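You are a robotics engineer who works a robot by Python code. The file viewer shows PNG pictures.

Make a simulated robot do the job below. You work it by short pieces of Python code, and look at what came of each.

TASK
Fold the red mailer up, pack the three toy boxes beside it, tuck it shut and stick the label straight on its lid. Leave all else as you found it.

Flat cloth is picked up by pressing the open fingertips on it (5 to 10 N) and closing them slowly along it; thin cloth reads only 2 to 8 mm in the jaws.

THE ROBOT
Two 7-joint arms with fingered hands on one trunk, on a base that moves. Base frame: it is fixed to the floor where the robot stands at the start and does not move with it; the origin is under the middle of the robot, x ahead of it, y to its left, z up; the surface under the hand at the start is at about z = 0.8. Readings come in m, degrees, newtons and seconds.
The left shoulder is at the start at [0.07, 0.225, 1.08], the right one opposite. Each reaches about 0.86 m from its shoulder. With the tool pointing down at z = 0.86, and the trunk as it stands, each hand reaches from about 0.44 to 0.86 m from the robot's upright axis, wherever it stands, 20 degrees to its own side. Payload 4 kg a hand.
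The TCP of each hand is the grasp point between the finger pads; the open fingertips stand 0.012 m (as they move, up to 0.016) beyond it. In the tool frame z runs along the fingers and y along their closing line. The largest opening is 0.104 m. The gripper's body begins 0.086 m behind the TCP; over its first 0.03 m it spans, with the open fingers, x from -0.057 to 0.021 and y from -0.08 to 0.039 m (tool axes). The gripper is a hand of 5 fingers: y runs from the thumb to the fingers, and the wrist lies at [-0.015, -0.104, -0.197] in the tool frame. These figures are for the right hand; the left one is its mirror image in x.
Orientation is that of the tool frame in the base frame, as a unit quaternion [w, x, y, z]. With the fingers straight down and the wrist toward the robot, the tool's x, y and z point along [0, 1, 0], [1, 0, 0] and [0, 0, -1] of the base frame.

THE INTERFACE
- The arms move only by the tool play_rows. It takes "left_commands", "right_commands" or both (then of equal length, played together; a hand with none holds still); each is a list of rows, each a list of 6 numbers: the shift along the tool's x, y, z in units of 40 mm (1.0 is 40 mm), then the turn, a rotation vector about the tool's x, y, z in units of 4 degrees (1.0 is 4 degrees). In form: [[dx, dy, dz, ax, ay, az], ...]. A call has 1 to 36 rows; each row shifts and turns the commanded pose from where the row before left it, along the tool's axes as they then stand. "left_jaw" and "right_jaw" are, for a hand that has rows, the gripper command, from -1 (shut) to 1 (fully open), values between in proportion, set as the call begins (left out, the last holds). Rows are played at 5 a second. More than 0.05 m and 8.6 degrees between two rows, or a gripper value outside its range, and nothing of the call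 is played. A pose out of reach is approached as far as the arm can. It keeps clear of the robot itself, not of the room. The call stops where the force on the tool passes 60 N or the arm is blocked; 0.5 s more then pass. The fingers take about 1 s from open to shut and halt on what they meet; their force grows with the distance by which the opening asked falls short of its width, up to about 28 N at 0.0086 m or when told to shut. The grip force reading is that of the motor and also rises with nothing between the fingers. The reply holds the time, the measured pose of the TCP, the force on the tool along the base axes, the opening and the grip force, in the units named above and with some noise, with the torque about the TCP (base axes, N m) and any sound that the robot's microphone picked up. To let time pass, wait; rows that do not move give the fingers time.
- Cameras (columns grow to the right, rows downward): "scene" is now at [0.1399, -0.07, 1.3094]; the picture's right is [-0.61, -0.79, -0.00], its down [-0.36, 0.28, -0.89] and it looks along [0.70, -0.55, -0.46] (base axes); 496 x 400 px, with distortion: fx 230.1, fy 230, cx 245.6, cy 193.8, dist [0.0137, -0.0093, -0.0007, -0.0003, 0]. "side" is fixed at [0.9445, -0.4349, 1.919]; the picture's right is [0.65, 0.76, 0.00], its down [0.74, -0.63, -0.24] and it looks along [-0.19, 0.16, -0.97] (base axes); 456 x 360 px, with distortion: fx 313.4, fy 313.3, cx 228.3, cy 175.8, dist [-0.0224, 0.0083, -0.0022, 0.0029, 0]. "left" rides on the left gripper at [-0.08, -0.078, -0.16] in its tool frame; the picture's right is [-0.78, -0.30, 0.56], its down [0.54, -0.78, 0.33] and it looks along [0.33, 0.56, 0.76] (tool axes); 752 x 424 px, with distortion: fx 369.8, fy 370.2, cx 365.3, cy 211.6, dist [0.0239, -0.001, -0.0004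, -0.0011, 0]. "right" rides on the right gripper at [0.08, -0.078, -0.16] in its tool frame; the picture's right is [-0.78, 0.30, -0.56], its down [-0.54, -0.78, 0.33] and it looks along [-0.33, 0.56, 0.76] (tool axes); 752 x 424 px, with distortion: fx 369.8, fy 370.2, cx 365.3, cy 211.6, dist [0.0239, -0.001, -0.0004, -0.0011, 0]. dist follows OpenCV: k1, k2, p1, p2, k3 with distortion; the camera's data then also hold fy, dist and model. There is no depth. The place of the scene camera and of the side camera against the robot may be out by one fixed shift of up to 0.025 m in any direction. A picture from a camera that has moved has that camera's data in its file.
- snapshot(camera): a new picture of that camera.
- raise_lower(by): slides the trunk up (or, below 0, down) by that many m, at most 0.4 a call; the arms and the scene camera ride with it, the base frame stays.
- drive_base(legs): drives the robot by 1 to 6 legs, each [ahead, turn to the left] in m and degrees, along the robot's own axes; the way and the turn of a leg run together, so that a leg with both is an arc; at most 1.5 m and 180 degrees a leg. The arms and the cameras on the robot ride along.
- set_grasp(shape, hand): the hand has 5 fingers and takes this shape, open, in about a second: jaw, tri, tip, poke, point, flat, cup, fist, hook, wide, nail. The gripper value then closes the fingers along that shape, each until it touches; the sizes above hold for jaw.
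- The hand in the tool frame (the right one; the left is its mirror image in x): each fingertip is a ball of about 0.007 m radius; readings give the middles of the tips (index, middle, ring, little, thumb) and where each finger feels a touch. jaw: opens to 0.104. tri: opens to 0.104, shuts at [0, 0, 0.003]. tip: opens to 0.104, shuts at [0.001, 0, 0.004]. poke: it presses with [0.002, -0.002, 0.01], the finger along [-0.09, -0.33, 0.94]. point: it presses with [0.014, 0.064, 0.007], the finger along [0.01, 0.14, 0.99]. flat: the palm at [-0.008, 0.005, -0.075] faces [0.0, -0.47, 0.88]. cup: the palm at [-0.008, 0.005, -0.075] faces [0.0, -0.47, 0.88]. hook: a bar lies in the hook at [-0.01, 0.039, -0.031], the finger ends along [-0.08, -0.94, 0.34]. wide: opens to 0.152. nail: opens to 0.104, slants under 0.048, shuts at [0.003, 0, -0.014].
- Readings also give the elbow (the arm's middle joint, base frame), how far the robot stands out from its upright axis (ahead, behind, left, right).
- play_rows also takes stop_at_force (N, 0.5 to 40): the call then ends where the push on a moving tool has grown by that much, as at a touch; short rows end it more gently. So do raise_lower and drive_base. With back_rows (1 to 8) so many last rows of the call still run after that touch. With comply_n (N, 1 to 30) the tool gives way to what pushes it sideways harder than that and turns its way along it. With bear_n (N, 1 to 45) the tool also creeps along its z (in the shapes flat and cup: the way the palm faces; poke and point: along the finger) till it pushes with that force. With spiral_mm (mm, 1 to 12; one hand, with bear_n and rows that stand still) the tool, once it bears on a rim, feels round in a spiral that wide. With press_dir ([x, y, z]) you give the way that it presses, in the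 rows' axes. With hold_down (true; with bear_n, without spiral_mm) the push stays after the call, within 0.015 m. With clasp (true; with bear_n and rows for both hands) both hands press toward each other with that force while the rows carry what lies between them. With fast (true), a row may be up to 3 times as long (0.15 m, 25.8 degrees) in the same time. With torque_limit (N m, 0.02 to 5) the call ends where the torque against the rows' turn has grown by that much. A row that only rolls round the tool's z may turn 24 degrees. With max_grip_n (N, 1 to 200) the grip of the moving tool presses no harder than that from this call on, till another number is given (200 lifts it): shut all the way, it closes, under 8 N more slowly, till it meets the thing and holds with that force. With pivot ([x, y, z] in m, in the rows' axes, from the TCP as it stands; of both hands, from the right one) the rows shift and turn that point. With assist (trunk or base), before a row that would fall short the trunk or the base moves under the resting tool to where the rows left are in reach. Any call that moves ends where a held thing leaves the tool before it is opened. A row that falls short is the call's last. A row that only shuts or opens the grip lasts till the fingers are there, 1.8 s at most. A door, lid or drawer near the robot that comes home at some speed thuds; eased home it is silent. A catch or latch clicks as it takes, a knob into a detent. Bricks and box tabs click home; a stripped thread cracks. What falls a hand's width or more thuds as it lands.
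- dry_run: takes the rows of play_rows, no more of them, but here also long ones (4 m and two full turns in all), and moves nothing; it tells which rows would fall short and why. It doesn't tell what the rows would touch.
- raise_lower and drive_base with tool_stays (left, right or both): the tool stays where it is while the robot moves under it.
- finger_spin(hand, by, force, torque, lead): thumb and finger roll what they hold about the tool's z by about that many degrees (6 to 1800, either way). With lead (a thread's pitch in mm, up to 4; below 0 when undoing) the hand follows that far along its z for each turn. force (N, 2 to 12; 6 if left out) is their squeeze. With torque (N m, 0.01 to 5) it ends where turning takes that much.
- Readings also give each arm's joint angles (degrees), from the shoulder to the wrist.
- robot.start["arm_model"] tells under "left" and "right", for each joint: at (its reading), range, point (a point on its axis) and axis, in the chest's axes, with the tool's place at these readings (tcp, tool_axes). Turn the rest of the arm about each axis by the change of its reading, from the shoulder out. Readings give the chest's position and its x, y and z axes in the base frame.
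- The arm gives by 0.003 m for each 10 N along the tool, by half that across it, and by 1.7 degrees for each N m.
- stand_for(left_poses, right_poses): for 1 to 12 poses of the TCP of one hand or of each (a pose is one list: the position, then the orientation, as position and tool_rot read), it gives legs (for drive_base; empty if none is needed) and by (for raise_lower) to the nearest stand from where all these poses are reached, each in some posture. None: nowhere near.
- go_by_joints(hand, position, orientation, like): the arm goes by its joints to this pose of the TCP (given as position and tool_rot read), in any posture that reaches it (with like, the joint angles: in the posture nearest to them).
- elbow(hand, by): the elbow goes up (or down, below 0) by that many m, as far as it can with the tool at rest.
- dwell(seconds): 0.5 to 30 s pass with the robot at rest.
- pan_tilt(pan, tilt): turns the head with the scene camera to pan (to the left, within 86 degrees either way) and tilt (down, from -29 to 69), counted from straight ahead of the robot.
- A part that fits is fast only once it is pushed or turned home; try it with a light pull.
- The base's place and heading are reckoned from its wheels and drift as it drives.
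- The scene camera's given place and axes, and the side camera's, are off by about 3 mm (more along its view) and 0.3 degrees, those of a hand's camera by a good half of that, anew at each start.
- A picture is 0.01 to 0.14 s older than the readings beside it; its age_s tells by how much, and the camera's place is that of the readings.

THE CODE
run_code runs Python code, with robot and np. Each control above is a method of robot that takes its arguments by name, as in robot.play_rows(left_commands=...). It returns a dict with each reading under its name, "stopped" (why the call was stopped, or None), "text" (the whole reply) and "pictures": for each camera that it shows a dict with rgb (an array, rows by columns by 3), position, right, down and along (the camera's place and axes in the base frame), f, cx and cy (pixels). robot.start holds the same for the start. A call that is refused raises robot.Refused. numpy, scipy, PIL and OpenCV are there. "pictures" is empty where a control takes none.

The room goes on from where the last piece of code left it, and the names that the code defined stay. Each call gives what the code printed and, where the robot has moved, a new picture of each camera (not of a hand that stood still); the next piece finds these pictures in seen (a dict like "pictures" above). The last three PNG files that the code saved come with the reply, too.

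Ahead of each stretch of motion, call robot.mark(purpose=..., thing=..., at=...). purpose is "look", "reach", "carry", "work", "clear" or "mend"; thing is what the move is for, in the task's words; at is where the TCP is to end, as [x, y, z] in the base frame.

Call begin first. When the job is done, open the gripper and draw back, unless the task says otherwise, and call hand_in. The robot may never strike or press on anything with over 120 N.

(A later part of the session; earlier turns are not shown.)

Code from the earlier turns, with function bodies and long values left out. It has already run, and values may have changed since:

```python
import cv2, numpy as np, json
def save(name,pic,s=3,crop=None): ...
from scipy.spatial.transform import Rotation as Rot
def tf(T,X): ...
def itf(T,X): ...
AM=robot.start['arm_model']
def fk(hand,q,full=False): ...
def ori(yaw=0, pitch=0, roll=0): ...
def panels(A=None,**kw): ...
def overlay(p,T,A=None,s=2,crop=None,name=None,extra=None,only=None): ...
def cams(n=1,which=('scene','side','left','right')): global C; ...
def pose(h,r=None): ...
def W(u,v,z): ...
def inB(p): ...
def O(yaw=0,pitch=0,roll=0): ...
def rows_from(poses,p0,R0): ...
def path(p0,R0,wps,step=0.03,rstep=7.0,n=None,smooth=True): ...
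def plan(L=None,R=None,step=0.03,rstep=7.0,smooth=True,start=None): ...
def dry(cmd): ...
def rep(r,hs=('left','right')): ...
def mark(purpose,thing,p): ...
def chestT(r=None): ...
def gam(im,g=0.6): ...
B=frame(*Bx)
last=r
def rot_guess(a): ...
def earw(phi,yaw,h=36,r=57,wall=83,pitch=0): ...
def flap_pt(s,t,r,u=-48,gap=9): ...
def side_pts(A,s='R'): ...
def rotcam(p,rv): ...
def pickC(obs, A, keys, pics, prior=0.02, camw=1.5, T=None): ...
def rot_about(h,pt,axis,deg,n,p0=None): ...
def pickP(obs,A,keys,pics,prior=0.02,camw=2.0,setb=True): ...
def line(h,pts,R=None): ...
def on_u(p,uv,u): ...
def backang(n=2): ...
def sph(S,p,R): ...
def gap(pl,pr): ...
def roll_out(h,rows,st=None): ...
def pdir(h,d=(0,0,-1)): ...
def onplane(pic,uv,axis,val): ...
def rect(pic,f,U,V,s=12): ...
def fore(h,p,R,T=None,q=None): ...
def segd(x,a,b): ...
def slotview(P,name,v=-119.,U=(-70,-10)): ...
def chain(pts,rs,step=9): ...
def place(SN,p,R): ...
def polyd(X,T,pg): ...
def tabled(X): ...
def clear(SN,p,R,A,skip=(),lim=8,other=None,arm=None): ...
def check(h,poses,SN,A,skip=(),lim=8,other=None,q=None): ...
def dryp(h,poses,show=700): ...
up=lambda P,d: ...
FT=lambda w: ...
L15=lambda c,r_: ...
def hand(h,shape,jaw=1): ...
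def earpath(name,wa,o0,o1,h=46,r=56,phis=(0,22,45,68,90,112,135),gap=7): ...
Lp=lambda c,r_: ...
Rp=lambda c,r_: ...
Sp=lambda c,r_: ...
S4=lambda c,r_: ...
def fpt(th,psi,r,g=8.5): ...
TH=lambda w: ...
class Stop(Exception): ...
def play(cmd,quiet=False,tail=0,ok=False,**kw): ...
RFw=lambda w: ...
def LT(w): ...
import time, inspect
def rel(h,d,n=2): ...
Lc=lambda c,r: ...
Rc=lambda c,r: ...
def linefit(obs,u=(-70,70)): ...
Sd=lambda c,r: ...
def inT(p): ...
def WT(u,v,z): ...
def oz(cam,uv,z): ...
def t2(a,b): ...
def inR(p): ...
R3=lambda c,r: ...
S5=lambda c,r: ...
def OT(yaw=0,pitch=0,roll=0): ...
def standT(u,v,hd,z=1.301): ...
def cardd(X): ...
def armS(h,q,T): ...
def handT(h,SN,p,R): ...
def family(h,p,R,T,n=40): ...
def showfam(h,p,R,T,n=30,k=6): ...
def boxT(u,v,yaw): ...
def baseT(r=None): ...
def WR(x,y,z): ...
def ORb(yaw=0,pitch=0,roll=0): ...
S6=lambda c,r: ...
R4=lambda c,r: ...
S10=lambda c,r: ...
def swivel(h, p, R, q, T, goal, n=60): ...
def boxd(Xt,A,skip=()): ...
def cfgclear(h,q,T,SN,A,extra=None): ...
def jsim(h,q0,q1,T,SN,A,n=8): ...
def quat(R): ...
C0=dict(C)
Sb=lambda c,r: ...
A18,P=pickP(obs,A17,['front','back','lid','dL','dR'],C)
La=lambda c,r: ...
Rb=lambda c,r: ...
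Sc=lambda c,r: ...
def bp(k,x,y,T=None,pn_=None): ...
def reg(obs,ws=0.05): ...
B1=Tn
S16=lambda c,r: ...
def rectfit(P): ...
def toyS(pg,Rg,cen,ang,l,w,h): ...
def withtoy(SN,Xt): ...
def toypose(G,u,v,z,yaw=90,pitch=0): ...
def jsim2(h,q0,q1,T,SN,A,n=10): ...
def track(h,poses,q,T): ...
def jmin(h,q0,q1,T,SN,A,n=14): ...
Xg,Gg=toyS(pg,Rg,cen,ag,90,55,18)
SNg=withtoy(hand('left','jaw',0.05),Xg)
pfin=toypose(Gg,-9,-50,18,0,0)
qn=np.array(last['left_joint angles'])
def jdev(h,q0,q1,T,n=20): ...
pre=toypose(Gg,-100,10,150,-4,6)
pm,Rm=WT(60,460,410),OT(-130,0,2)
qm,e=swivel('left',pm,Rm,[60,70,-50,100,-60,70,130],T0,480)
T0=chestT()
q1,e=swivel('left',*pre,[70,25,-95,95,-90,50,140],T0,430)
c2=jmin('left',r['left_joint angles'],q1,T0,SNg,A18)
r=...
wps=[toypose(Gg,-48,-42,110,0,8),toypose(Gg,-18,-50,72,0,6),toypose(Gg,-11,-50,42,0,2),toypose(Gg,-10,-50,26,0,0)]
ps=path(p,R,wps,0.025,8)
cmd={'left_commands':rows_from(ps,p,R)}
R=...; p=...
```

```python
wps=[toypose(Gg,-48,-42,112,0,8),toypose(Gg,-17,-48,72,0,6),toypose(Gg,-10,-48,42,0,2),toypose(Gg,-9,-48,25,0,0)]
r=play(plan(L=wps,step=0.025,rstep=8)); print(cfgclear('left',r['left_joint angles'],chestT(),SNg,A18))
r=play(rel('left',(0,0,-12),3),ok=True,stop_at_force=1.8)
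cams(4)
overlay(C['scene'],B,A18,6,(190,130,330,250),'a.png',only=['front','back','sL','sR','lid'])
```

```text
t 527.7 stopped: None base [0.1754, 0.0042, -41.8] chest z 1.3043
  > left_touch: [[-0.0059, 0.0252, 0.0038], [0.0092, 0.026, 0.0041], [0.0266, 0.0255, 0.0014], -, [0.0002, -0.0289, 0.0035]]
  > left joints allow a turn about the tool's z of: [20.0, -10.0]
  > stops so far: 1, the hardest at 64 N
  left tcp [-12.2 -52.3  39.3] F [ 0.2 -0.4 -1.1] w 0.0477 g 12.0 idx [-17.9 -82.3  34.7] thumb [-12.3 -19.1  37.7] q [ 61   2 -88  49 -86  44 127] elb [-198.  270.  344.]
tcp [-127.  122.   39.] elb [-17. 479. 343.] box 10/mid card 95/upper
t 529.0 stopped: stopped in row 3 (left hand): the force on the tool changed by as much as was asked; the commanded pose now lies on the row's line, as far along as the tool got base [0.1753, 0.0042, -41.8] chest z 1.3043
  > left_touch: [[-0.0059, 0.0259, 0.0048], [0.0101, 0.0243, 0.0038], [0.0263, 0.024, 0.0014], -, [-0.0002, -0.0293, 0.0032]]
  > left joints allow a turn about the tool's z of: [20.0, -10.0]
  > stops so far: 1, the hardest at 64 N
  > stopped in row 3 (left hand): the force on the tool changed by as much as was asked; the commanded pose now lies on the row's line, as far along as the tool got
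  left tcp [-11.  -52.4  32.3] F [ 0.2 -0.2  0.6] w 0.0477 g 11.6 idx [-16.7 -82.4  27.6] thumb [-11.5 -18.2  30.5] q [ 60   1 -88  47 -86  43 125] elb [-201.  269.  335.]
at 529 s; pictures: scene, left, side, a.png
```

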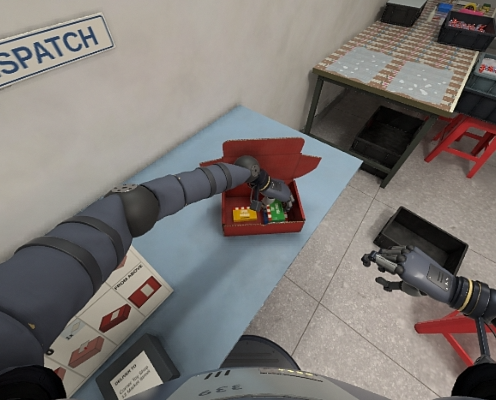

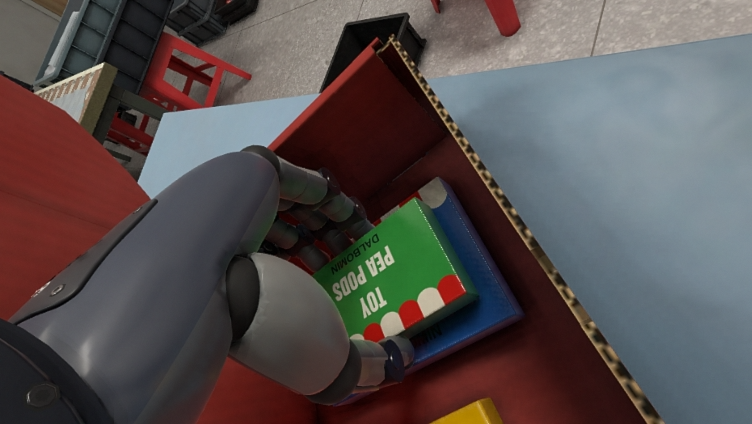

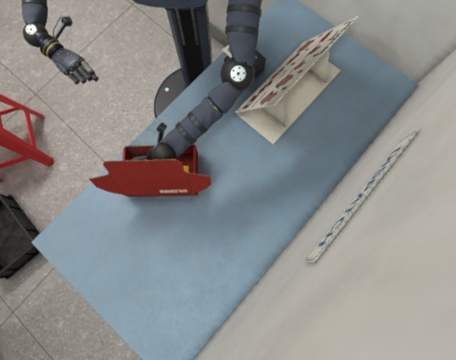

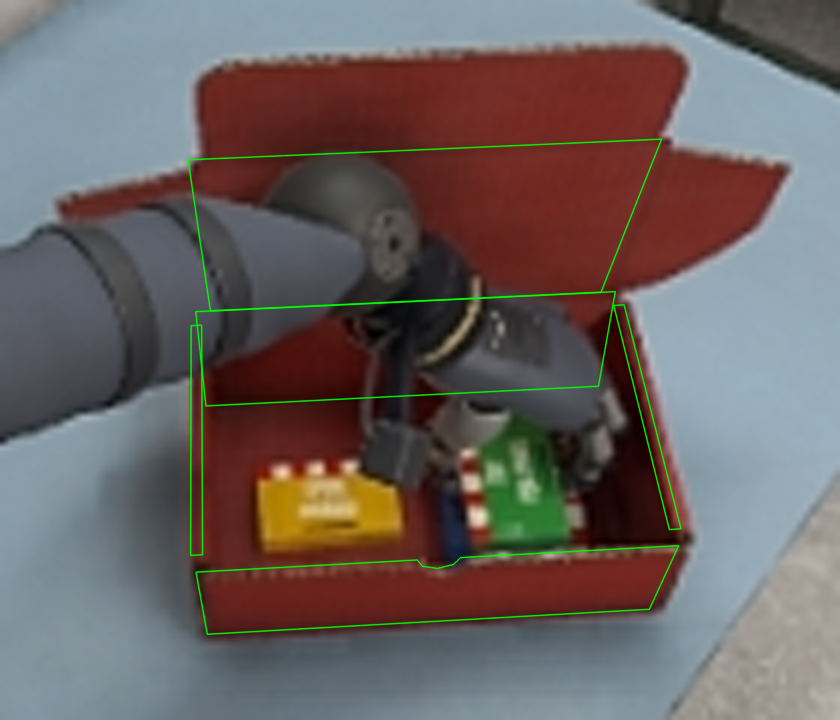

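```python
def Alid(lam,phi=0,th=0,back=83):
    a=dict(A18); a.update(back=back,lid=lam-back,tuck=phi,dL=th,dR=th); return a
def flap_pose(h,lam,th,thh,beta=45,x=108,y=46,back_=0,lamh=None,dn=0):
    s=1 if h=='left' else -1; k='dL' if s==1 else 'dR'
    T=panels(Alid(lam,0,th))[k][0]; Th=panels(Alid(lam if lamh is None else lamh,0,thh))[k][0]
    b=np.radians(beta); z=-(Th[:3,0]*np.sin(b)+s*Th[:3,1]*np.cos(b)); yv=-Th[:3,2]; R=np.c_[np.cross(yv,z),yv,z]
    pt=tf(T,np.array([x,s*y,-dn])/1000)-z*(0.003+back_/1000)
    return tf(B,pt),B[:3,:3]@R
def tuck_pose(lam,phi,P,r=53,v=-10,back_=0):
    T=panels(Alid(lam,phi))['tuck'][0]; R=ori(0,P,0); pt=tf(T,np.array([r,v,0])/1000)-R[:,2]*(0.003+back_/1000)
    return tf(B,pt),B[:3,:3]@R
T0=chestT()
keys=[(103,0,8),(100,50,48),(100,96,70),(128,96,70)]
for h in ('left','right'):
    for lam,th,thh in keys:
        p,R=flap_pose(h,lam,th,thh); print(h,(lam,th,thh),inB(p).round(),clear(hand(h,'jaw',-0.95),p,R,Alid(lam,62,th),(),10))
        showfam(h,p,R,T0,30,5)
```

```text
left (103, 0, 8) [ 64. 163. 186.] dL/ring:-3
   q [  97   35 -144   97  -36  -35 -163] elb [122. 609. 521.] card 46.0
   q [ 63  49 -92  97  -8 -22 137] elb [120. 700. 397.] card 13.0
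   q [ 21  29 -27  97  36 -35  50] elb [  2. 712. 237.] card 1.0
   q [ 17 -11  15  97  32 -61   2] elb [-167.  585.  198.] card 47.0
   q [ 15   1   3  97  36 -54  15] elb [-121.  634.  189.] card 31.0
left (100, 50, 48) [ 33. 146. 181.] dL/idx:-0
   q [  89   24 -134  107    7  -80 -169] elb [ 93. 545. 487.] card 112.0
   q [ 35  32 -65 107 162  74 -41] elb [ 41. 676. 272.] card 6.0
   q [ 13  15 -35 107 152  63 -69] elb [-78. 686. 194.] card 70.0
   q [  1 -18  -6 107 -29 -45  70] elb [-256.  622.  190.] card 153.0
   q [  3  -9 -12 107 -30 -49  81] elb [-217.  644.  180.] card 143.0
left (100, 96, 70) [ 22. 110. 179.] dL/idx:-3
   q [  94    0 -140   98 -140   90   32] elb [  5. 444. 512.] card 206.0
   q [  77   14 -117   98   18 -102 -169] elb [ 52. 502. 421.] card 115.0
   q [ 31  12 -60  98 -32 -96 144] elb [-40. 606. 229.] card 55.0
   q [  5 -19 -22  98 116  63 -65] elb [-253.  603.  196.] card 210.0
   q [  7 -13 -27  98 -60 -69 118] elb [-221.  611.  189.] card 191.0
left (128, 96, 70) [-17. 110. 136.] dL/idx:-3
   q [  54   10 -116   82  -23 -113 -160] elb [  1. 533. 302.] card 55.0
   q [ 26  13 -77  82 119  94  -3] elb [-57. 631. 212.] card 61.0
   q [ 12   8 -57  82 103  80  -8] elb [-121.  662.  184.] card 102.0
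   q [  5   2 -45  82  93  70  -9] elb [-168.  671.  176.] card 139.0
   q [  2  -2 -39  83 -93 -65 170] elb [-193.  673.  175.] card 156.0
right (103, 0, 8) [  64. -163.  186.] dR/ring:-3
   q [ 95 -11 143  84 -37 -77 -88] elb [-295.  205.  518.] card 510.0
   q [  74   53 -106   84   77    6   55] elb [-610.  107.  439.] card 602.0
   q [ 63  54 -89  84 -37   2 162] elb [-622.  118.  408.] card 602.0
   q [ 31  43 -37  84  79 -27  20] elb [-620.  178.  297.] card 602.0
   q [ 21  17   2  84  60 -54   4] elb [-531.  261.  216.] card 532.0
right (100, 50, 48) [  33. -146.  181.] dR/idx:-0
   q [  70   49 -107  107  -10  -59  167] elb [-591.  108.  419.] card 469.0
   q [ 15  32 -31 107  -9 -50 109] elb [-612.  251.  231.] card 469.0
   q [  7 -13  10 107   2 -47  43] elb [-450.  425.  186.] card 398.0
   q [  7  12 -11 107  -5 -48  80] elb [-556.  338.  185.] card 469.0
   q [  6   4  -4 107  -3 -47  68] elb [-526.  368.  178.] card 457.0
right (100, 96, 70) [  22. -110.  179.] dR/idx:-3
   q [  96   16 -144  106   22  -83 -151] elb [-403.  125.  521.] card 371.0
   q [ 62  35 -98 106  -3 -89 170] elb [-522.  123.  368.] card 371.0
   q [  3 -21  -2 106 -44 -46  87] elb [-428.  473.  197.] card 354.0
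   q [  3 -16  -7 106 -44 -50  92] elb [-446.  455.  188.] card 362.0
   q [  5  -5 -16 106 -41 -59 103] elb [-486.  406.  178.] card 371.0
right (128, 96, 70) [ -17. -110.  136.] dR/idx:-3
   q [  70   15 -142   92   -9 -109 -139] elb [-413.  146.  380.] card 314.0
   q [  62   23 -129   92  -23 -106 -150] elb [-461.  143.  349.] card 314.0
   q [  41   31  -97   92  -47  -93 -168] elb [-541.  180.  280.] card 314.0
   q [ 16  27 -61  92 113  73  -2] elb [-587.  270.  214.] card 314.0
   q [ -8  -6 -12  92  73  31  -4] elb [-529.  469.  176.] card 314.0
at 529 s; pictures: none, as the robot has not moved
```

```python
h='left'
for lam,th,thh,be,lh in [(103,0,20,60,None),(103,0,15,70,None),(100,50,50,55,None),(100,96,66,45,None),(128,96,66,45,108)]:
    p,R=flap_pose(h,lam,th,thh,be,lamh=lh); X,r_,N=place(hand(h,'jaw',-0.95),p,R); print(h,(lam,th,thh,be),inB(p).round(),'wr',X[N=='wrist'].round(),clear(hand(h,'jaw',-0.95),p,R,Alid(lam,62,th),(),12))
    showfam(h,p,R,T0,50,8)
```

```text
left (103, 0, 20, 60) [ 63. 162. 187.] wr [[-106.  231.  315.]] dL/mid:-4
   q [  86   39 -120  103    6  -51  146] elb [126. 626. 476.] card 82.0
   q [ 62  44 -88 103   6 -53 121] elb [114. 670. 386.] card 50.0
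   q [ 45  41 -66 103   6 -54 105] elb [ 85. 687. 326.] card 14.0
   q [ 40  39 -58 103   6 -55  99] elb [ 70. 690. 304.] card 1.0
   q [ 30  32 -43 103   6 -56  85] elb [ 31. 690. 261.] card 9.0
   q [ 15 -19   9 103  -1 -59  17] elb [-212.  565.  206.] card 114.0
   q [ 14 -15   5 103   0 -59  22] elb [-196.  580.  199.] card 110.0
   q [ 16   6 -13 103   3 -58  48] elb [-102.  644.  192.] card 75.0
left (103, 0, 15, 70) [ 63. 162. 187.] wr [[-96. 213. 335.]] dL/mid:-3
   q [  82   39 -110  102   16  -55  123] elb [124. 626. 458.] card 92.0
   q [  80   40 -108  102   16  -56  122] elb [123. 629. 452.] card 90.0
   q [ 64  41 -86 102  15 -59 106] elb [112. 653. 389.] card 64.0
   q [ 38  32 -50 102   9 -64  80] elb [ 51. 668. 284.] card 3.0
   q [ 23  15 -24 102   2 -67  54] elb [-45. 645. 214.] card 52.0
   q [ 17 -16   3 102  -8 -65  17] elb [-191.  563.  206.] card 128.0
   q [ 17 -10  -2 102  -6 -65  24] elb [-165.  582.  199.] card 116.0
   q [ 19   1 -12 102  -3 -66  37] elb [-113.  614.  197.] card 92.0
left (100, 50, 50, 55) [ 33. 145. 181.] wr [[-153.  146.  304.]] dL/mid:-0
   q [  99   15 -140  106   26  -76 -170] elb [ 66. 507. 536.] card 159.0
   q [  98   16 -140  106   25  -76 -170] elb [ 68. 508. 534.] card 158.0
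   q [ 58  33 -88 106   1 -86 148] elb [ 87. 620. 351.] card 39.0
   q [ 25  20 -47 106 161  81 -65] elb [-23. 656. 225.] card 37.0
   q [ 20  15 -39 106 -23 -78 107] elb [-57. 656. 207.] card 58.0
   q [ 17  10 -33 106 -27 -75 101] elb [-89. 652. 195.] card 80.0
   q [  7 -13 -13 106 -36 -61  76] elb [-220.  613.  188.] card 165.0
   q [ 10  -4 -20 106 147  67 -94] elb [-171.  632.  182.] card 143.0
left (100, 96, 66, 45) [ 22. 111. 179.] wr [[-176.   77.  275.]] dL/idx:-3
   q [  91    5 -136  100 -148   92   26] elb [ 27. 462. 497.] card 182.0
   q [  82   13 -124  100   21  -97 -165] elb [ 53. 494. 449.] card 137.0
   q [  79   15 -119  100   17  -99 -169] elb [ 58. 506. 430.] card 119.0
   q [ 42  19 -75 100 160  98 -27] elb [ 14. 597. 271.] card 29.0
   q [ 33  16 -63 100 -29 -93 144] elb [-23. 613. 236.] card 43.0
   q [ 19   6 -45 100 137  83 -51] elb [-104.  628.  195.] card 93.0
   q [ 16   3 -41 100 134  80 -54] elb [-124.  629.  190.] card 108.0
   q [  9  -6 -31 100 127  71 -62] elb [-183.  625.  184.] card 156.0
left (128, 96, 66, 45) [-16. 111. 137.] wr [[-227.   77.  204.]] tuck/thumb:5 dL/idx:-3
   q [  78    4 -136   97   18 -104 -149] elb [ 18. 468. 422.] card 132.0
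   q [  61   16 -114   97   -6 -106 -170] elb [ 40. 538. 342.] card 50.0
   q [ 28  18 -72  97 -40 -93 157] elb [-31. 640. 223.] card 44.0
   q [ -8 -19 -20  97 -79 -45 129] elb [-296.  656.  193.] card 206.0
   q [ 15  11 -55  97 127  82 -33] elb [-96. 667. 190.] card 84.0
   q [ 13  10 -53  97 -54 -80 146] elb [-107.  669.  187.] card 91.0
   q [  9   7 -47  97 -58 -75 142] elb [-135.  674.  180.] card 112.0
   q [ -1  -4 -33  97 112  61 -45] elb [-212.  675.  175.] card 177.0
at 529 s; pictures: none, as the robot has not moved
```

```python
def swv(h,p,R,q,T,k,goal,n=80):
    # null-space move until joint k reads goal
    q=np.array(q,float); pc=itf(T,p); Rc_=T[:3,:3].T@R; rg=np.array(AM[h]['range'])
    for it in range(n):
        t,Rt,pts,axs=fk(h,q,True)
        e=np.r_[pc-t,0.2*Rot.from_matrix(Rc_@Rt.T).as_rotvec(),0.05*np.radians(goal-q[k])]
        J=np.vstack([np.cross(axs,t-pts).T,0.2*axs.T,0.05*np.eye(7)[k]])
        dq=J.T@np.linalg.solve(J@J.T+2e-5*np.eye(7),e); m=np.abs(dq).max()
        if m>0.12: dq*=0.12/m
        q=np.clip(q+np.degrees(dq),rg[:,0]+2,rg[:,1]-2)
    t,Rt=fk(h,q); return q,np.linalg.norm(t-pc)*1000
SN4=hand('left','jaw',0.2)
ppre=flap_pose('left',103.4,0,15,62,back_=60)
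qe,e=swv('left',*ppre,[19,1,-12,102,-3,-66,37],T0,1,-2); print(inB(ppre[0]),qe.round(),e,cfgclear('left',qe,T0,SN4,A18))
pout=toypose(Gg,-72,-25,128,0,8)
for g0 in (340,418):
    q0,e=swivel('left',*pout,last['left_joint angles'],T0,g0); print(q0.round(),jdev('left',q0,qe,T0))
    jsim2('left',q0,qe,T0,SN4,A18,8)
```

```text
[ 43.2 189.1 236.3] [ 16.  -2.  -0. 112.   8. -71.  28.] 3.682193206295148e-13 tcp [ 86. 246. 236.] elb [-132.  614.  192.] box 38/mid card 91/fore
[  58.   18.  -78.   92. -119.   54.  159.] (343, 0)
   0.0 tcp [-153.  187.  140.] elb [ 46. 550. 340.] box 48/idx card 44/upper tilt 12
   0.12 tcp [-238.  147.  233.] elb [ 29. 550. 316.] box 105/lit card 39/upper tilt 30
   0.25 tcp [-256.  116.  352.] elb [ 10. 553. 293.] box 122/thumb card 44/upper tilt 56
   0.38 tcp [-201.   99.  454.] elb [-11. 558. 272.] box 132/wrist card 51/upper tilt 77
   0.5 tcp [-99.  99. 502.] elb [-33. 566. 252.] box 136/wrist card 60/upper tilt 86
   0.62 tcp [  9. 117. 482.] elb [-56. 575. 234.] box 133/thumb card 71/upper tilt 81
   0.75 tcp [ 86. 149. 410.] elb [-80. 587. 218.] box 84/thumb card 83/upper tilt 66
   0.88 tcp [110. 193. 317.] elb [-105.  600.  204.] box 48/thumb card 98/upper tilt 47
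   1.0 tcp [ 86. 246. 236.] elb [-132.  614.  192.] box 38/mid card 91/fore tilt 34
[  75.   19. -100.   92. -111.   39.  169.] (378, 0)
   0.0 tcp [-153.  187.  140.] elb [ 68. 525. 418.] box 48/idx card 108/upper tilt 12
   0.12 tcp [-266.  151.  231.] elb [ 51. 522. 382.] box 124/palm card 78/upper tilt 28
   0.25 tcp [-305.  120.  355.] elb [ 32. 524. 347.] box 145/wrist card 58/upper tilt 54
   0.38 tcp [-263.   97.  464.] elb [ 10. 529. 314.] box 158/wrist card 53/upper tilt 75
   0.5 tcp [-163.   86.  519.] elb [-14. 539. 283.] box 163/wrist card 59/upper tilt 85
   0.62 tcp [-46.  95. 504.] elb [-40. 553. 255.] box 155/thumb card 68/upper tilt 81
   0.75 tcp [ 46. 126. 430.] elb [-69. 571. 230.] box 97/thumb card 80/upper tilt 66
   0.88 tcp [ 90. 178. 330.] elb [-99. 591. 209.] box 33/thumb card 96/upper tilt 48
   1.0 tcp [ 86. 246. 236.] elb [-132.  614.  192.] box 38/mid card 91/fore tilt 34
at 529 s; pictures: none, as the robot has not moved
```

```python
from scipy.optimize import minimize
def seg(h,q0,q1,T,n=6):
    out=[]
    for k in np.linspace(0,1,n+1):
        q=q0+(q1-q0)*k; t,R,pts,ax=fk(h,q,True); out.append((itf(B1,tf(T,t))*1000,itf(B1,tf(T,pts))*1000,R))
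    return out
q0,e=swivel('left',*pout,last['left_joint angles'],T0,400)
def cost(qv):
    S=seg('left',q0,qv,T0)+seg('left',qv,qe,T0)[1:]
    P=np.array([s[0] for s in S]); L=np.linalg.norm(np.diff(P,axis=0),axis=1).sum()
    rot=sum(Rot.from_matrix(a[2].T@b[2]).magnitude() for a,b in zip(S[:-1],S[1:]))
    X=np.concatenate([np.r_[np.linspace(s[1][1],s[1][3],4),np.linspace(s[1][3],s[1][5],4)] for s in S]); dc=cardd(X)-52
    db=boxd(P[1:-1],A18)-75
    Xr=(itf(T0,tf(B1,X/1000)))*1000; dt=np.linalg.norm(np.maximum(np.abs(Xr-[0,0,-90])-[125,150,170],0),axis=1)-50; dt=dt.reshape(-1,8)[:,2:].ravel()
    return L+60*rot+0.3*np.abs(qv-(q0+qe)/2).sum()+(np.minimum(dc-55,0)**2).sum()*0.3+(np.minimum(db,0)**2).sum()*0.3+(np.minimum(dt-15,0)**2).sum()*0.3
best=None
for x0 in ([30,10,-40,110,-60,0,100],[20,5,-30,120,-100,10,130],[15,10,-20,120,-20,-10,70]):
    s=minimize(cost,np.array(x0,float),method='Powell',options=dict(maxfev=1200,xtol=1,ftol=1e-3),bounds=[(a+8,b-8) for a,b in AM['left']['range']]); print(round(s.fun),s.x.round())
    if best is None or s.fun<best.fun: best=s
qv=best.x
print(jdev('left',q0,qv,T0),jdev('left',qv,qe,T0)); jsim2('left',q0,qv,T0,SN4,A18,5); jsim2('left',qv,qe,T0,SN4,A18,5)
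p,R=pose('left')
d=dry(plan(L=[toypose(Gg,-22,-48,78,0,6),pout,(W(-90,110,200),O(-45,10,-10)),ppre],step=0.035))
```

```text
2613 [ 20. 125. -28. 135.  51.  -3.  92.]
1172 [   3.   -1.  -23.  110. -102.   34.   94.]
2469 [  9. 125. -14. 135.  69.  -7.  77.]
(151, 0) (133, 0)
   0.0 tcp [-153.  187.  140.] elb [ 66. 531. 400.] box 48/idx card 91/upper tilt 12
   0.2 tcp [-260.  181.  174.] elb [ 32. 537. 333.] box 90/thumb card 48/upper tilt 19
   0.4 tcp [-317.  173.  230.] elb [-12. 556. 273.] box 145/thumb card 52/upper tilt 35
   0.6 tcp [-315.  163.  282.] elb [-64. 586. 225.] box 166/wrist card 73/upper tilt 51
   0.8 tcp [-262.  159.  306.] elb [-122.  626.  191.] box 144/lit card 107/upper tilt 63
   1.0 tcp [-176.  178.  287.] elb [-185.  672.  175.] box 94/ring card 149/fore tilt 67
   0.0 tcp [-176.  178.  287.] elb [-185.  672.  175.] box 94/ring card 149/fore tilt 67
   0.2 tcp [-63. 177. 362.] elb [-174.  660.  177.] box 42/thumb card 136/fore tilt 80
   0.4 tcp [ 50. 201. 375.] elb [-163.  648.  180.] box 40/thumb card 124/fore tilt 78
   0.6 tcp [123. 225. 334.] elb [-152.  637.  183.] box 75/thumb card 112/fore tilt 64
   0.8 tcp [133. 238. 275.] elb [-142.  625.  188.] box 47/thumb card 102/fore tilt 46
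   1.0 tcp [ 86. 246. 236.] elb [-132.  614.  192.] box 38/mid card 91/fore tilt 34
dry 20 : every row is in reach
left fingertips at the last pose, as now bent (base frame): [[0.751, -0.304, 1.042], [0.758, -0.292, 1.034], [0.766, -0.277, 1.027], [0.783, -0.263, 1.034], [0.696, -0.275, 1.026]]
at 529 s; pictures: scene, side
```

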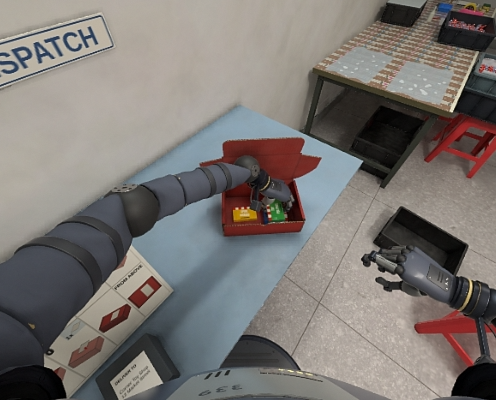

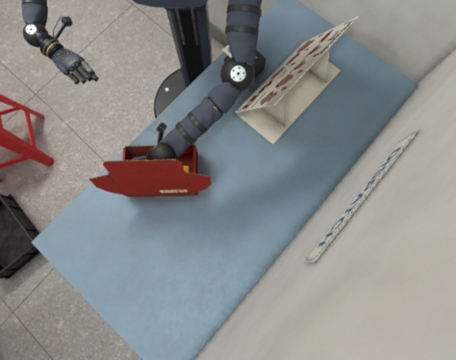

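```python
def costN(x,q0,qe):
    Q=[q0]+list(x.reshape(-1,7))+[qe]; S=seg('left',Q[0],Q[1],T0,4)
    for a,b in zip(Q[1:-1],Q[2:]): S+=seg('left',a,b,T0,4)[1:]
    P=np.array([s[0] for s in S]); L=np.linalg.norm(np.diff(P,axis=0),axis=1).sum()
    rot=sum(np.arccos(np.clip((np.trace(a[2].T@b[2])-1)/2,-1,1)) for a,b in zip(S[:-1],S[1:]))
    X=np.concatenate([np.r_[np.linspace(s[1][1],s[1][3],4),np.linspace(s[1][3],s[1][5],4)] for s in S]); dc=cardd(X)-52
    Pb=itf(B,tf(B1,P[1:-1]/1000))*1000
    db=np.minimum(np.linalg.norm(np.maximum(np.abs(Pb-[60,0,190])-[28,182,110],0),axis=1),np.linalg.norm(np.maximum(np.abs(Pb-[0,0,40])-[86,128,43],0),axis=1))-70
    Xr=(itf(T0,tf(B1,X/1000)))*1000; dt=np.linalg.norm(np.maximum(np.abs(Xr-[0,0,-90])-[125,150,170],0),axis=1)-50; dt=dt.reshape(-1,8)[:,2:].ravel()
    return L+80*rot+0.8*sum(np.linalg.norm(b-a) for a,b in zip(Q[:-1],Q[1:]))+(np.minimum(dc-50,0)**2).sum()*0.3+(np.minimum(db,0)**2).sum()*0.3+(np.minimum(dt-15,0)**2).sum()*0.3
t_=time.time(); bd=[(a+8,b-8) for a,b in AM['left']['range']]
x0=np.r_[[12,0,-30,112,-105,30,105],[0,0,-12,122,-45,-20,65.]]
s=minimize(costN,x0,args=(q0,qe),method='L-BFGS-B',bounds=bd*2,options=dict(maxiter=40,eps=0.05)); print(round(s.fun),s.x.round(),time.time()-t_)
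Q=[q0]+list(s.x.reshape(-1,7))+[qe]
for a,b in zip(Q[:-1],Q[1:]): print(jdev('left',a,b,T0)); jsim2('left',a,b,T0,SN4,A18,4)
print(costN(qv,q0,qe))
```

```text
1080 [  42.    9.  -45.   77. -103.   73.  126.  -14.   31.  -22.  120.  -58.
  -12.   73.] 10.163803577423096
(22, 0)
   0.0 tcp [-153.  187.  140.] elb [ 66. 531. 400.] box 48/idx card 91/upper tilt 12
   0.25 tcp [-165.  171.  154.] elb [ 48. 530. 365.] box 64/idx card 64/upper tilt 10
   0.5 tcp [-168.  165.  163.] elb [ 28. 534. 331.] box 62/palm card 49/upper tilt 7
   0.75 tcp [-163.  168.  163.] elb [  5. 542. 298.] box 49/wrist card 50/upper tilt 8
   1.0 tcp [-155.  182.  154.] elb [-19. 553. 269.] box 26/wrist card 57/upper tilt 14
(39, 0)
   0.0 tcp [-155.  182.  154.] elb [-19. 553. 269.] box 26/wrist card 57/upper tilt 14
   0.25 tcp [-165.  178.  173.] elb [-35. 624. 226.] box 61/thumb card 48/upper tilt 37
   0.5 tcp [-126.  198.  197.] elb [-56. 701. 203.] box 67/lit card 55/upper tilt 54
   0.75 tcp [-61. 248. 206.] elb [-78. 778. 201.] box 64/lit card 60/fore tilt 59
   1.0 tcp [  2. 329. 193.] elb [-98. 850. 220.] box 97/thumb card 74/wrist tilt 55
(80, 0)
   0.0 tcp [  2. 329. 193.] elb [-98. 850. 220.] box 97/thumb card 74/wrist tilt 55
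   0.25 tcp [ 91. 315. 223.] elb [-107.  796.  197.] box 73/idx card 65/palm tilt 54
   0.5 tcp [137. 307. 226.] elb [-115.  737.  183.] box 84/thumb card 70/fore tilt 45
   0.75 tcp [134. 283. 222.] elb [-123.  675.  182.] box 60/thumb card 78/fore tilt 36
   1.0 tcp [ 86. 246. 236.] elb [-132.  614.  192.] box 38/mid card 91/fore tilt 34
1742.4771744365103
at 529 s; pictures: none, as the robot has not moved
```

```python
best=None
for x0 in ([-14,31,-22,120,-58,-12,73],[0,20,-25,110,-70,0,85]):
    s=minimize(costN,np.array(x0,float),args=(q0,qe),method='L-BFGS-B',bounds=bd,options=dict(maxiter=60,eps=0.05)); print(round(s.fun),s.x.round())
    if best is None or s.fun<best.fun: best=s
Q1=[q0,best.x,qe]
for a,b in zip(Q1[:-1],Q1[1:]): print(jdev('left',a,b,T0)); jsim2('left',a,b,T0,SN4,A18,6)
```

```text
1421 [-15.   4.  -9. 107. -81.  -0.  78.]
1419 [-15.   3.  -8. 108. -80.   1.  85.]
(187, 0)
   0.0 tcp [-153.  187.  140.] elb [ 66. 531. 400.] box 48/idx card 91/upper tilt 12
   0.17 tcp [-256.  175.  176.] elb [ 36. 545. 330.] box 87/thumb card 43/upper tilt 21
   0.33 tcp [-296.  158.  234.] elb [ -4. 572. 269.] box 135/thumb card 43/upper tilt 41
   0.5 tcp [-266.  144.  278.] elb [-52. 611. 221.] box 117/lit card 61/upper tilt 57
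   0.67 tcp [-182.  148.  280.] elb [-106.  659.  188.] box 58/lit card 92/upper tilt 66
   0.83 tcp [-72. 194. 231.] elb [-165.  714.  174.] box 30/ring card 109/fore tilt 65
   1.0 tcp [ 28. 301. 146.] elb [-224.  770.  180.] box 59/thumb card 58/wrist tilt 55
(91, 0)
   0.0 tcp [ 28. 301. 146.] elb [-224.  770.  180.] box 59/thumb card 58/wrist tilt 55
   0.17 tcp [ 88. 302. 181.] elb [-209.  744.  175.] box 49/idx card 57/wrist tilt 57
   0.33 tcp [131. 306. 198.] elb [-193.  718.  173.] box 80/thumb card 62/wrist tilt 54
   0.5 tcp [152. 302. 203.] elb [-177.  691.  174.] box 78/thumb card 71/fore tilt 48
   0.67 tcp [150. 288. 205.] elb [-162.  665.  177.] box 63/thumb card 77/fore tilt 41
   0.83 tcp [127. 267. 214.] elb [-146.  639.  183.] box 40/thumb card 85/fore tilt 35
   1.0 tcp [ 86. 246. 236.] elb [-132.  614.  192.] box 38/mid card 91/fore tilt 34
at 529 s; pictures: none, as the robot has not moved
```

```python
mark('clear','green toy box',pout[0])
cmd=plan(L=[toypose(Gg,-11,-48,45,0,2),toypose(Gg,-24,-46,82,0,6),pout],step=0.028,rstep=8)
cmd['left_commands']=[[0]*6]*2+cmd['left_commands']
r=play(cmd,left_jaw=0.2); print(cfgclear('left',r['left_joint angles'],chestT(),SN4,A18))
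def goq(h,q,SN,A,lim=20):
    T=chestT(); c=jmin(h,last[h+'_joint angles'],q,T,SN,A); print('clear',c,jdev(h,last[h+'_joint angles'],q,T)); assert min(c)>=lim
    t,R=fk(h,q); r=robot.go_by_joints(hand=h,position=[float(x) for x in tf(T,t)],orientation=quat(T[:3,:3]@R),like=[float(x) for x in q]); rep(r,(h,))
    if r['stopped']: raise Stop(r['stopped'])
    return r
mark('reach','left dust flap',ppre[0])
for q in Q[1:]: r=goq('left',q,SN4,A18)
print(cfgclear('left',r['left_joint angles'],chestT(),SN4,A18))
cams(8)
overlay(C['scene'],B,A18,6,(190,130,330,250),'a.png',only=['front','back','sL','sR','lid','tuck','dL','dR'])
overlay(C['left'],B,A18,1.5,None,'b.png',only=['front','back','sL','sR','lid','tuck','dL','dR'])
```

```text
t 531.7 stopped: None base [0.1753, 0.0042, -41.8] chest z 1.3043
  > left joints allow a turn about the tool's z of: [130.0, 0.0]
  > stops so far: 1, the hardest at 64 N
  left tcp [-76.5 -24.7 138.8] F [-0.2  0.1 -0.6] w 0.0638 g 0.2 idx [-81.6 -63.3 132.4] thumb [-76.2  14.5 136.5] q [  71   20  -95   92 -113   42  167] elb [-185.  372.  400.]
tcp [-150.  190.  140.] elb [ 68. 535. 399.] box 48/idx card 89/upper
clear (27, 47) (20, 0)
t 533.8 stopped: None base [0.1753, 0.0042, -41.8] chest z 1.305
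  > stops so far: 1, the hardest at 64 N
  left tcp [-72.7 -31.9 154.5] F [0.2 0.  0.3] w 0.0638 g 0.2 idx [-84.2 -69.2 159.9] thumb [-68.2   5.  142.1] q [  42    9  -46   77 -102   72  126] elb [-254.  320.  271.]
clear (27, 47) (39, 0)
t 536.3 stopped: None base [0.1753, 0.0042, -41.8] chest z 1.3041
  > stops so far: 1, the hardest at 64 N
  left tcp [-74.7 183.4 193.4] F [-0.1 -0.7  0.4] w 0.0638 g 0.1 idx [-54.8 164.3 221.6] thumb [-91.6 194.6 159.9] q [-13  32 -23 120 -57 -12  73] elb [-524.  468.  221.]
clear (38, 65) (79, 0)
t 538.6 stopped: None base [0.1753, 0.0042, -41.8] chest z 1.3045
  > stops so far: 1, the hardest at 64 N
  left tcp [ 43.2 188.1 235.6] F [-0.5 -0.2 -0.3] w 0.0638 g 0.1 idx [ 81.6 190.8 243.9] thumb [  7.5 176.4 224.3] q [ 27  34 -32 112  16 -63  70] elb [-338.  458.  259.]
tcp [ 88. 246. 235.] elb [ 31. 708. 261.] box 38/mid card 9/upper
at 539 s; pictures: scene, left, side, a.png, b.png
```

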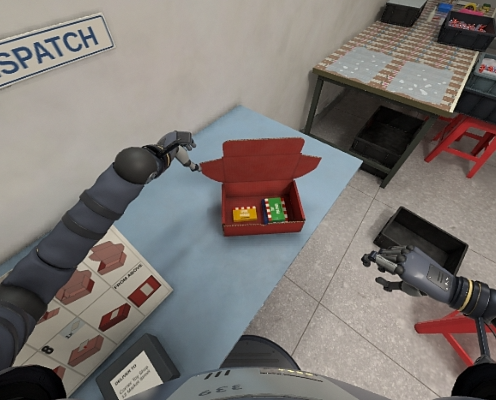

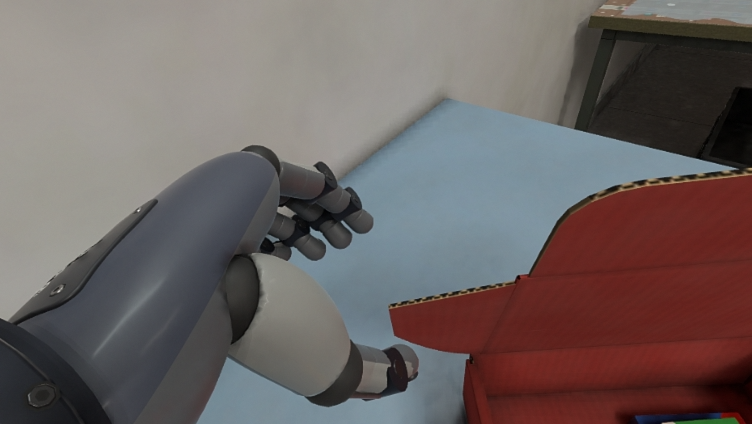

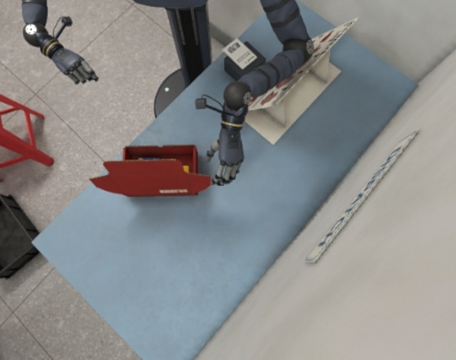

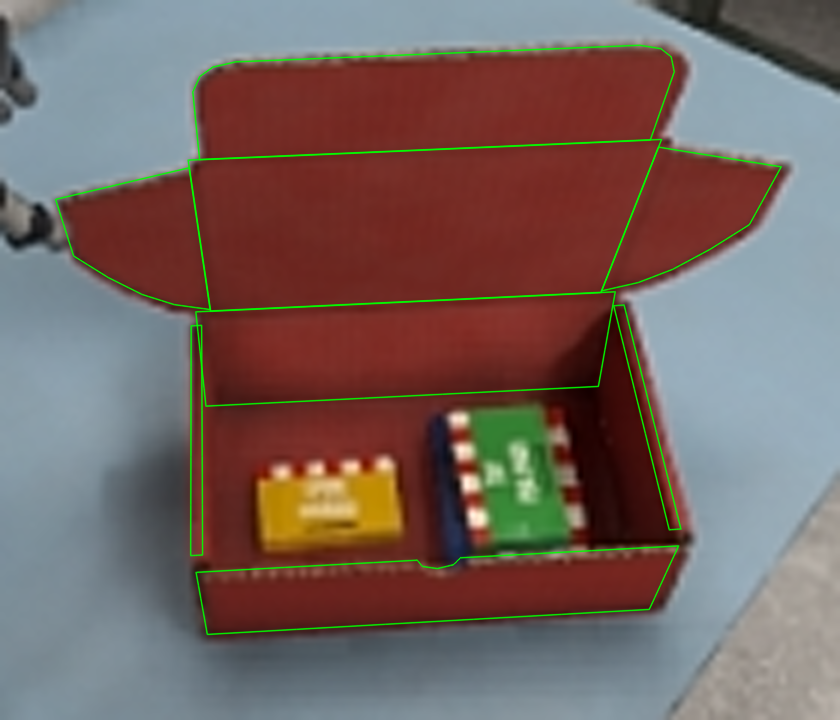

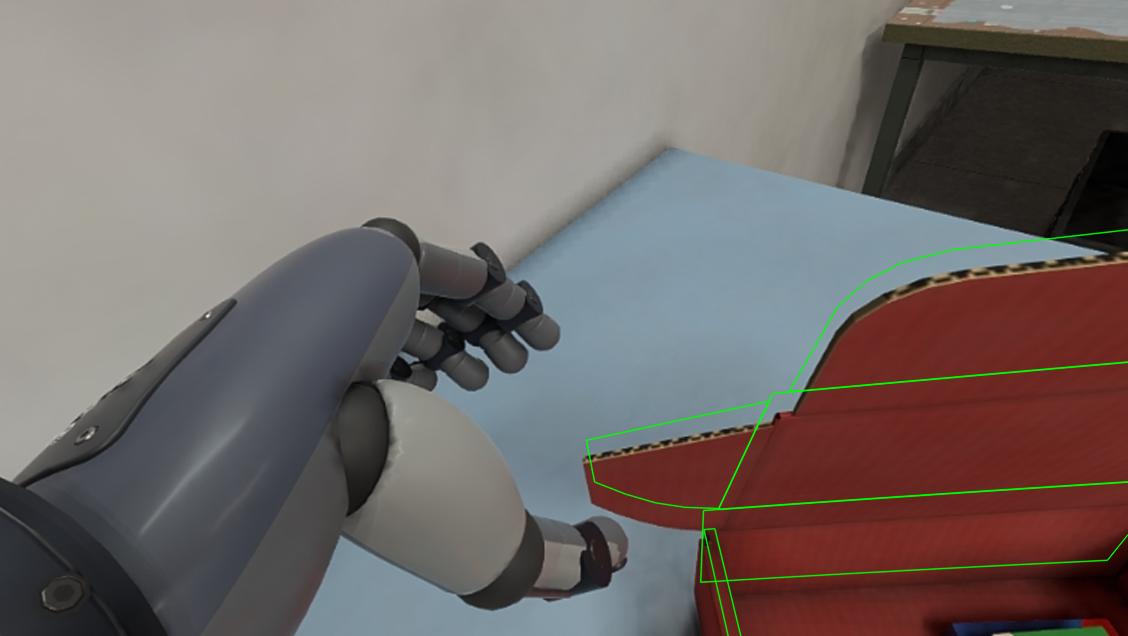

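```python
r=robot.elbow(hand='left',by=-0.07); rep(r,('left',)); print(cfgclear('left',r['left_joint angles'],chestT(),SN4,A18))
cams(8)
save('a.png',np.hstack([C0['side']['rgb'][0:160,210:400],C['side']['rgb'][0:160,210:400]]),4)
save('b.png',gam(C['left']['rgb'],0.7),3,(370,150,752,424))
save('c.png',gam(C['scene']['rgb'],0.75),8,(190,130,330,250))
```

```text
t 539.9 stopped: None base [0.1753, 0.0041, -41.8] chest z 1.3047
  > stops so far: 1, the hardest at 64 N
  left tcp [ 43.8 189.1 236.4] F [-1.  -0.2 -0.1] w 0.0638 g 0.0 idx [ 82.3 191.8 244.6] thumb [  8.1 177.4 225.2] q [ 17   6  -6 112  10 -70  37] elb [-369.  322.  197.]
tcp [ 86. 245. 236.] elb [-95. 641. 196.] box 38/mid card 80/fore
at 540 s; pictures: scene, side, a.png, b.png, c.png
```

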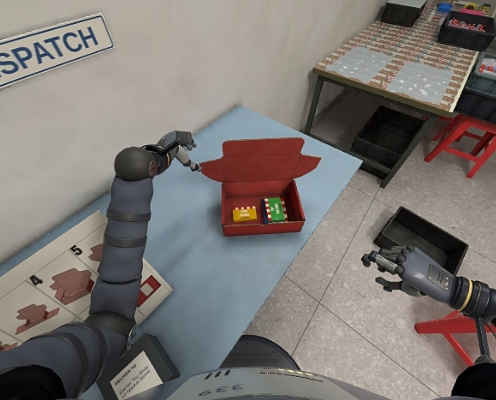

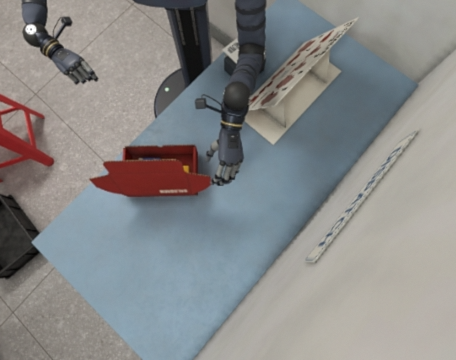

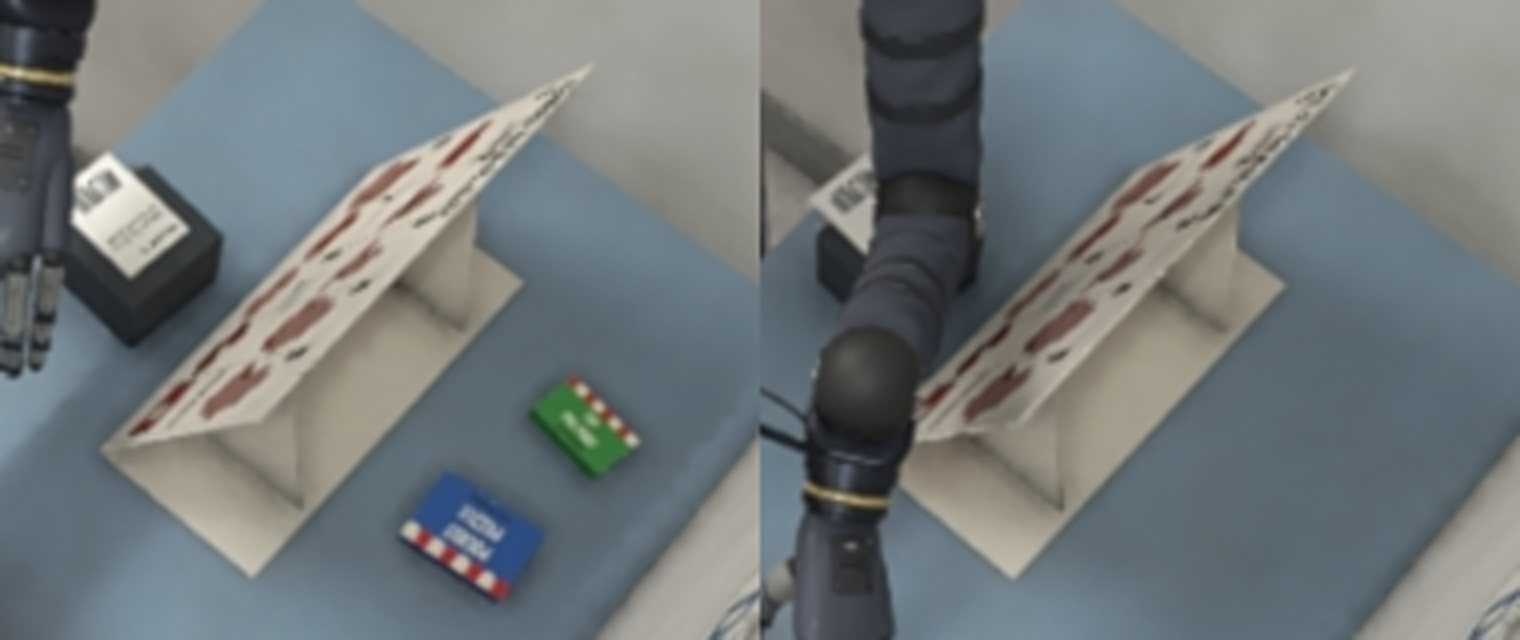

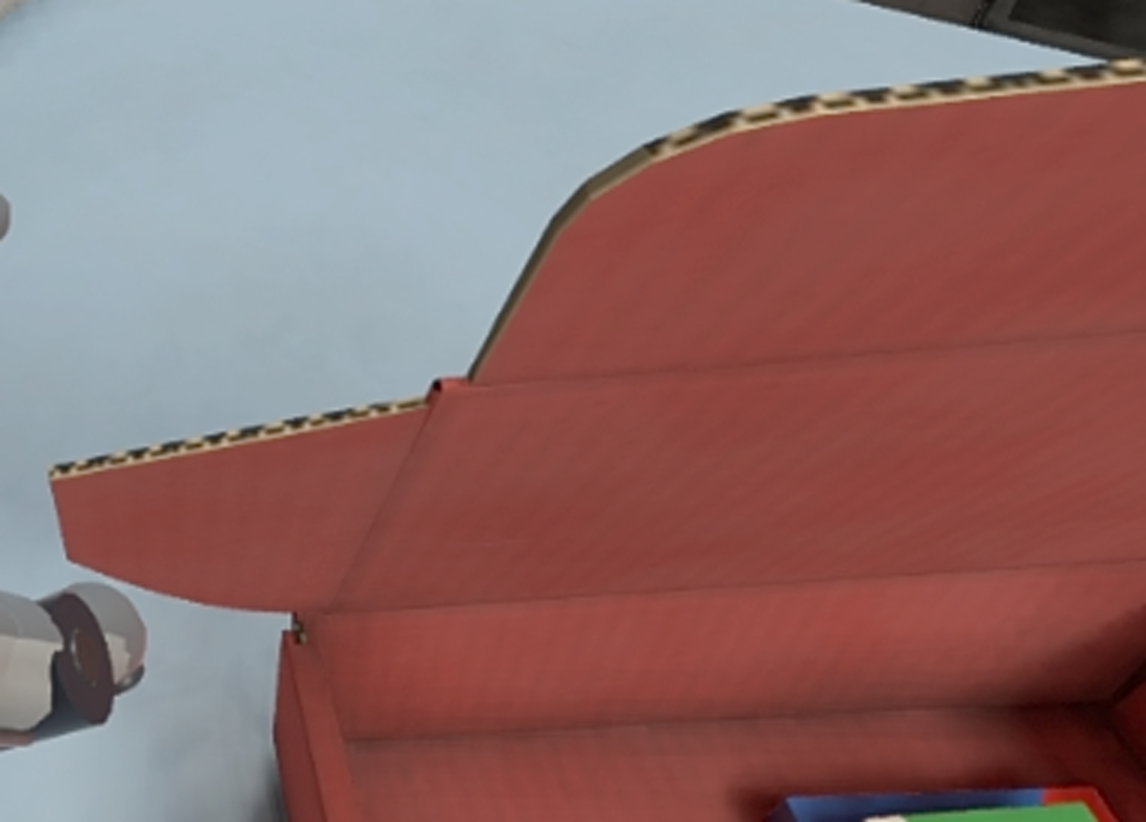

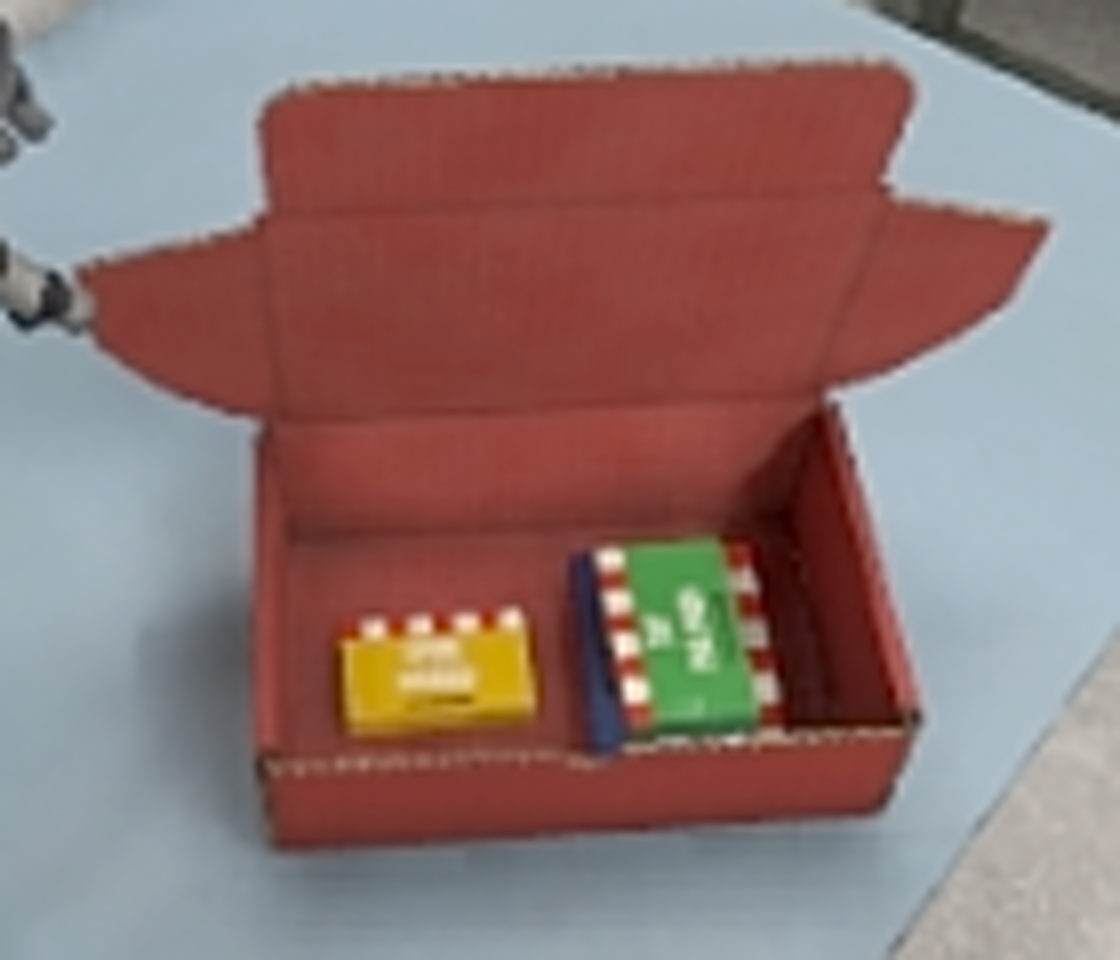

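```python
a=cv2.cvtColor(np.asarray(C0['side']['rgb']),cv2.COLOR_RGB2GRAY).astype(np.float32); b=cv2.cvtColor(np.asarray(C['side']['rgb']),cv2.COLOR_RGB2GRAY).astype(np.float32)
for nm,sl in (('card',(slice(10,85),slice(290,365))),('sign',(slice(130,265),slice(300,420)))):
    w=np.eye(2,3,dtype=np.float32); cc,w=cv2.findTransformECC(a[sl],b[sl],w,cv2.MOTION_TRANSLATION); print(nm,cc,w[:,2])
save('a.png',gam(C['right']['rgb'],0.7),3,(60,60,460,380))
save('b.png',gam(C['side']['rgb'],0.65),8,(85,135,225,210))
```

```text
card 0.8237401771363914 [0.745185   0.64110285]
sign 0.9726235772392436 [-0.21027921  0.13257264]
at 540 s; pictures: a.png, b.png
```

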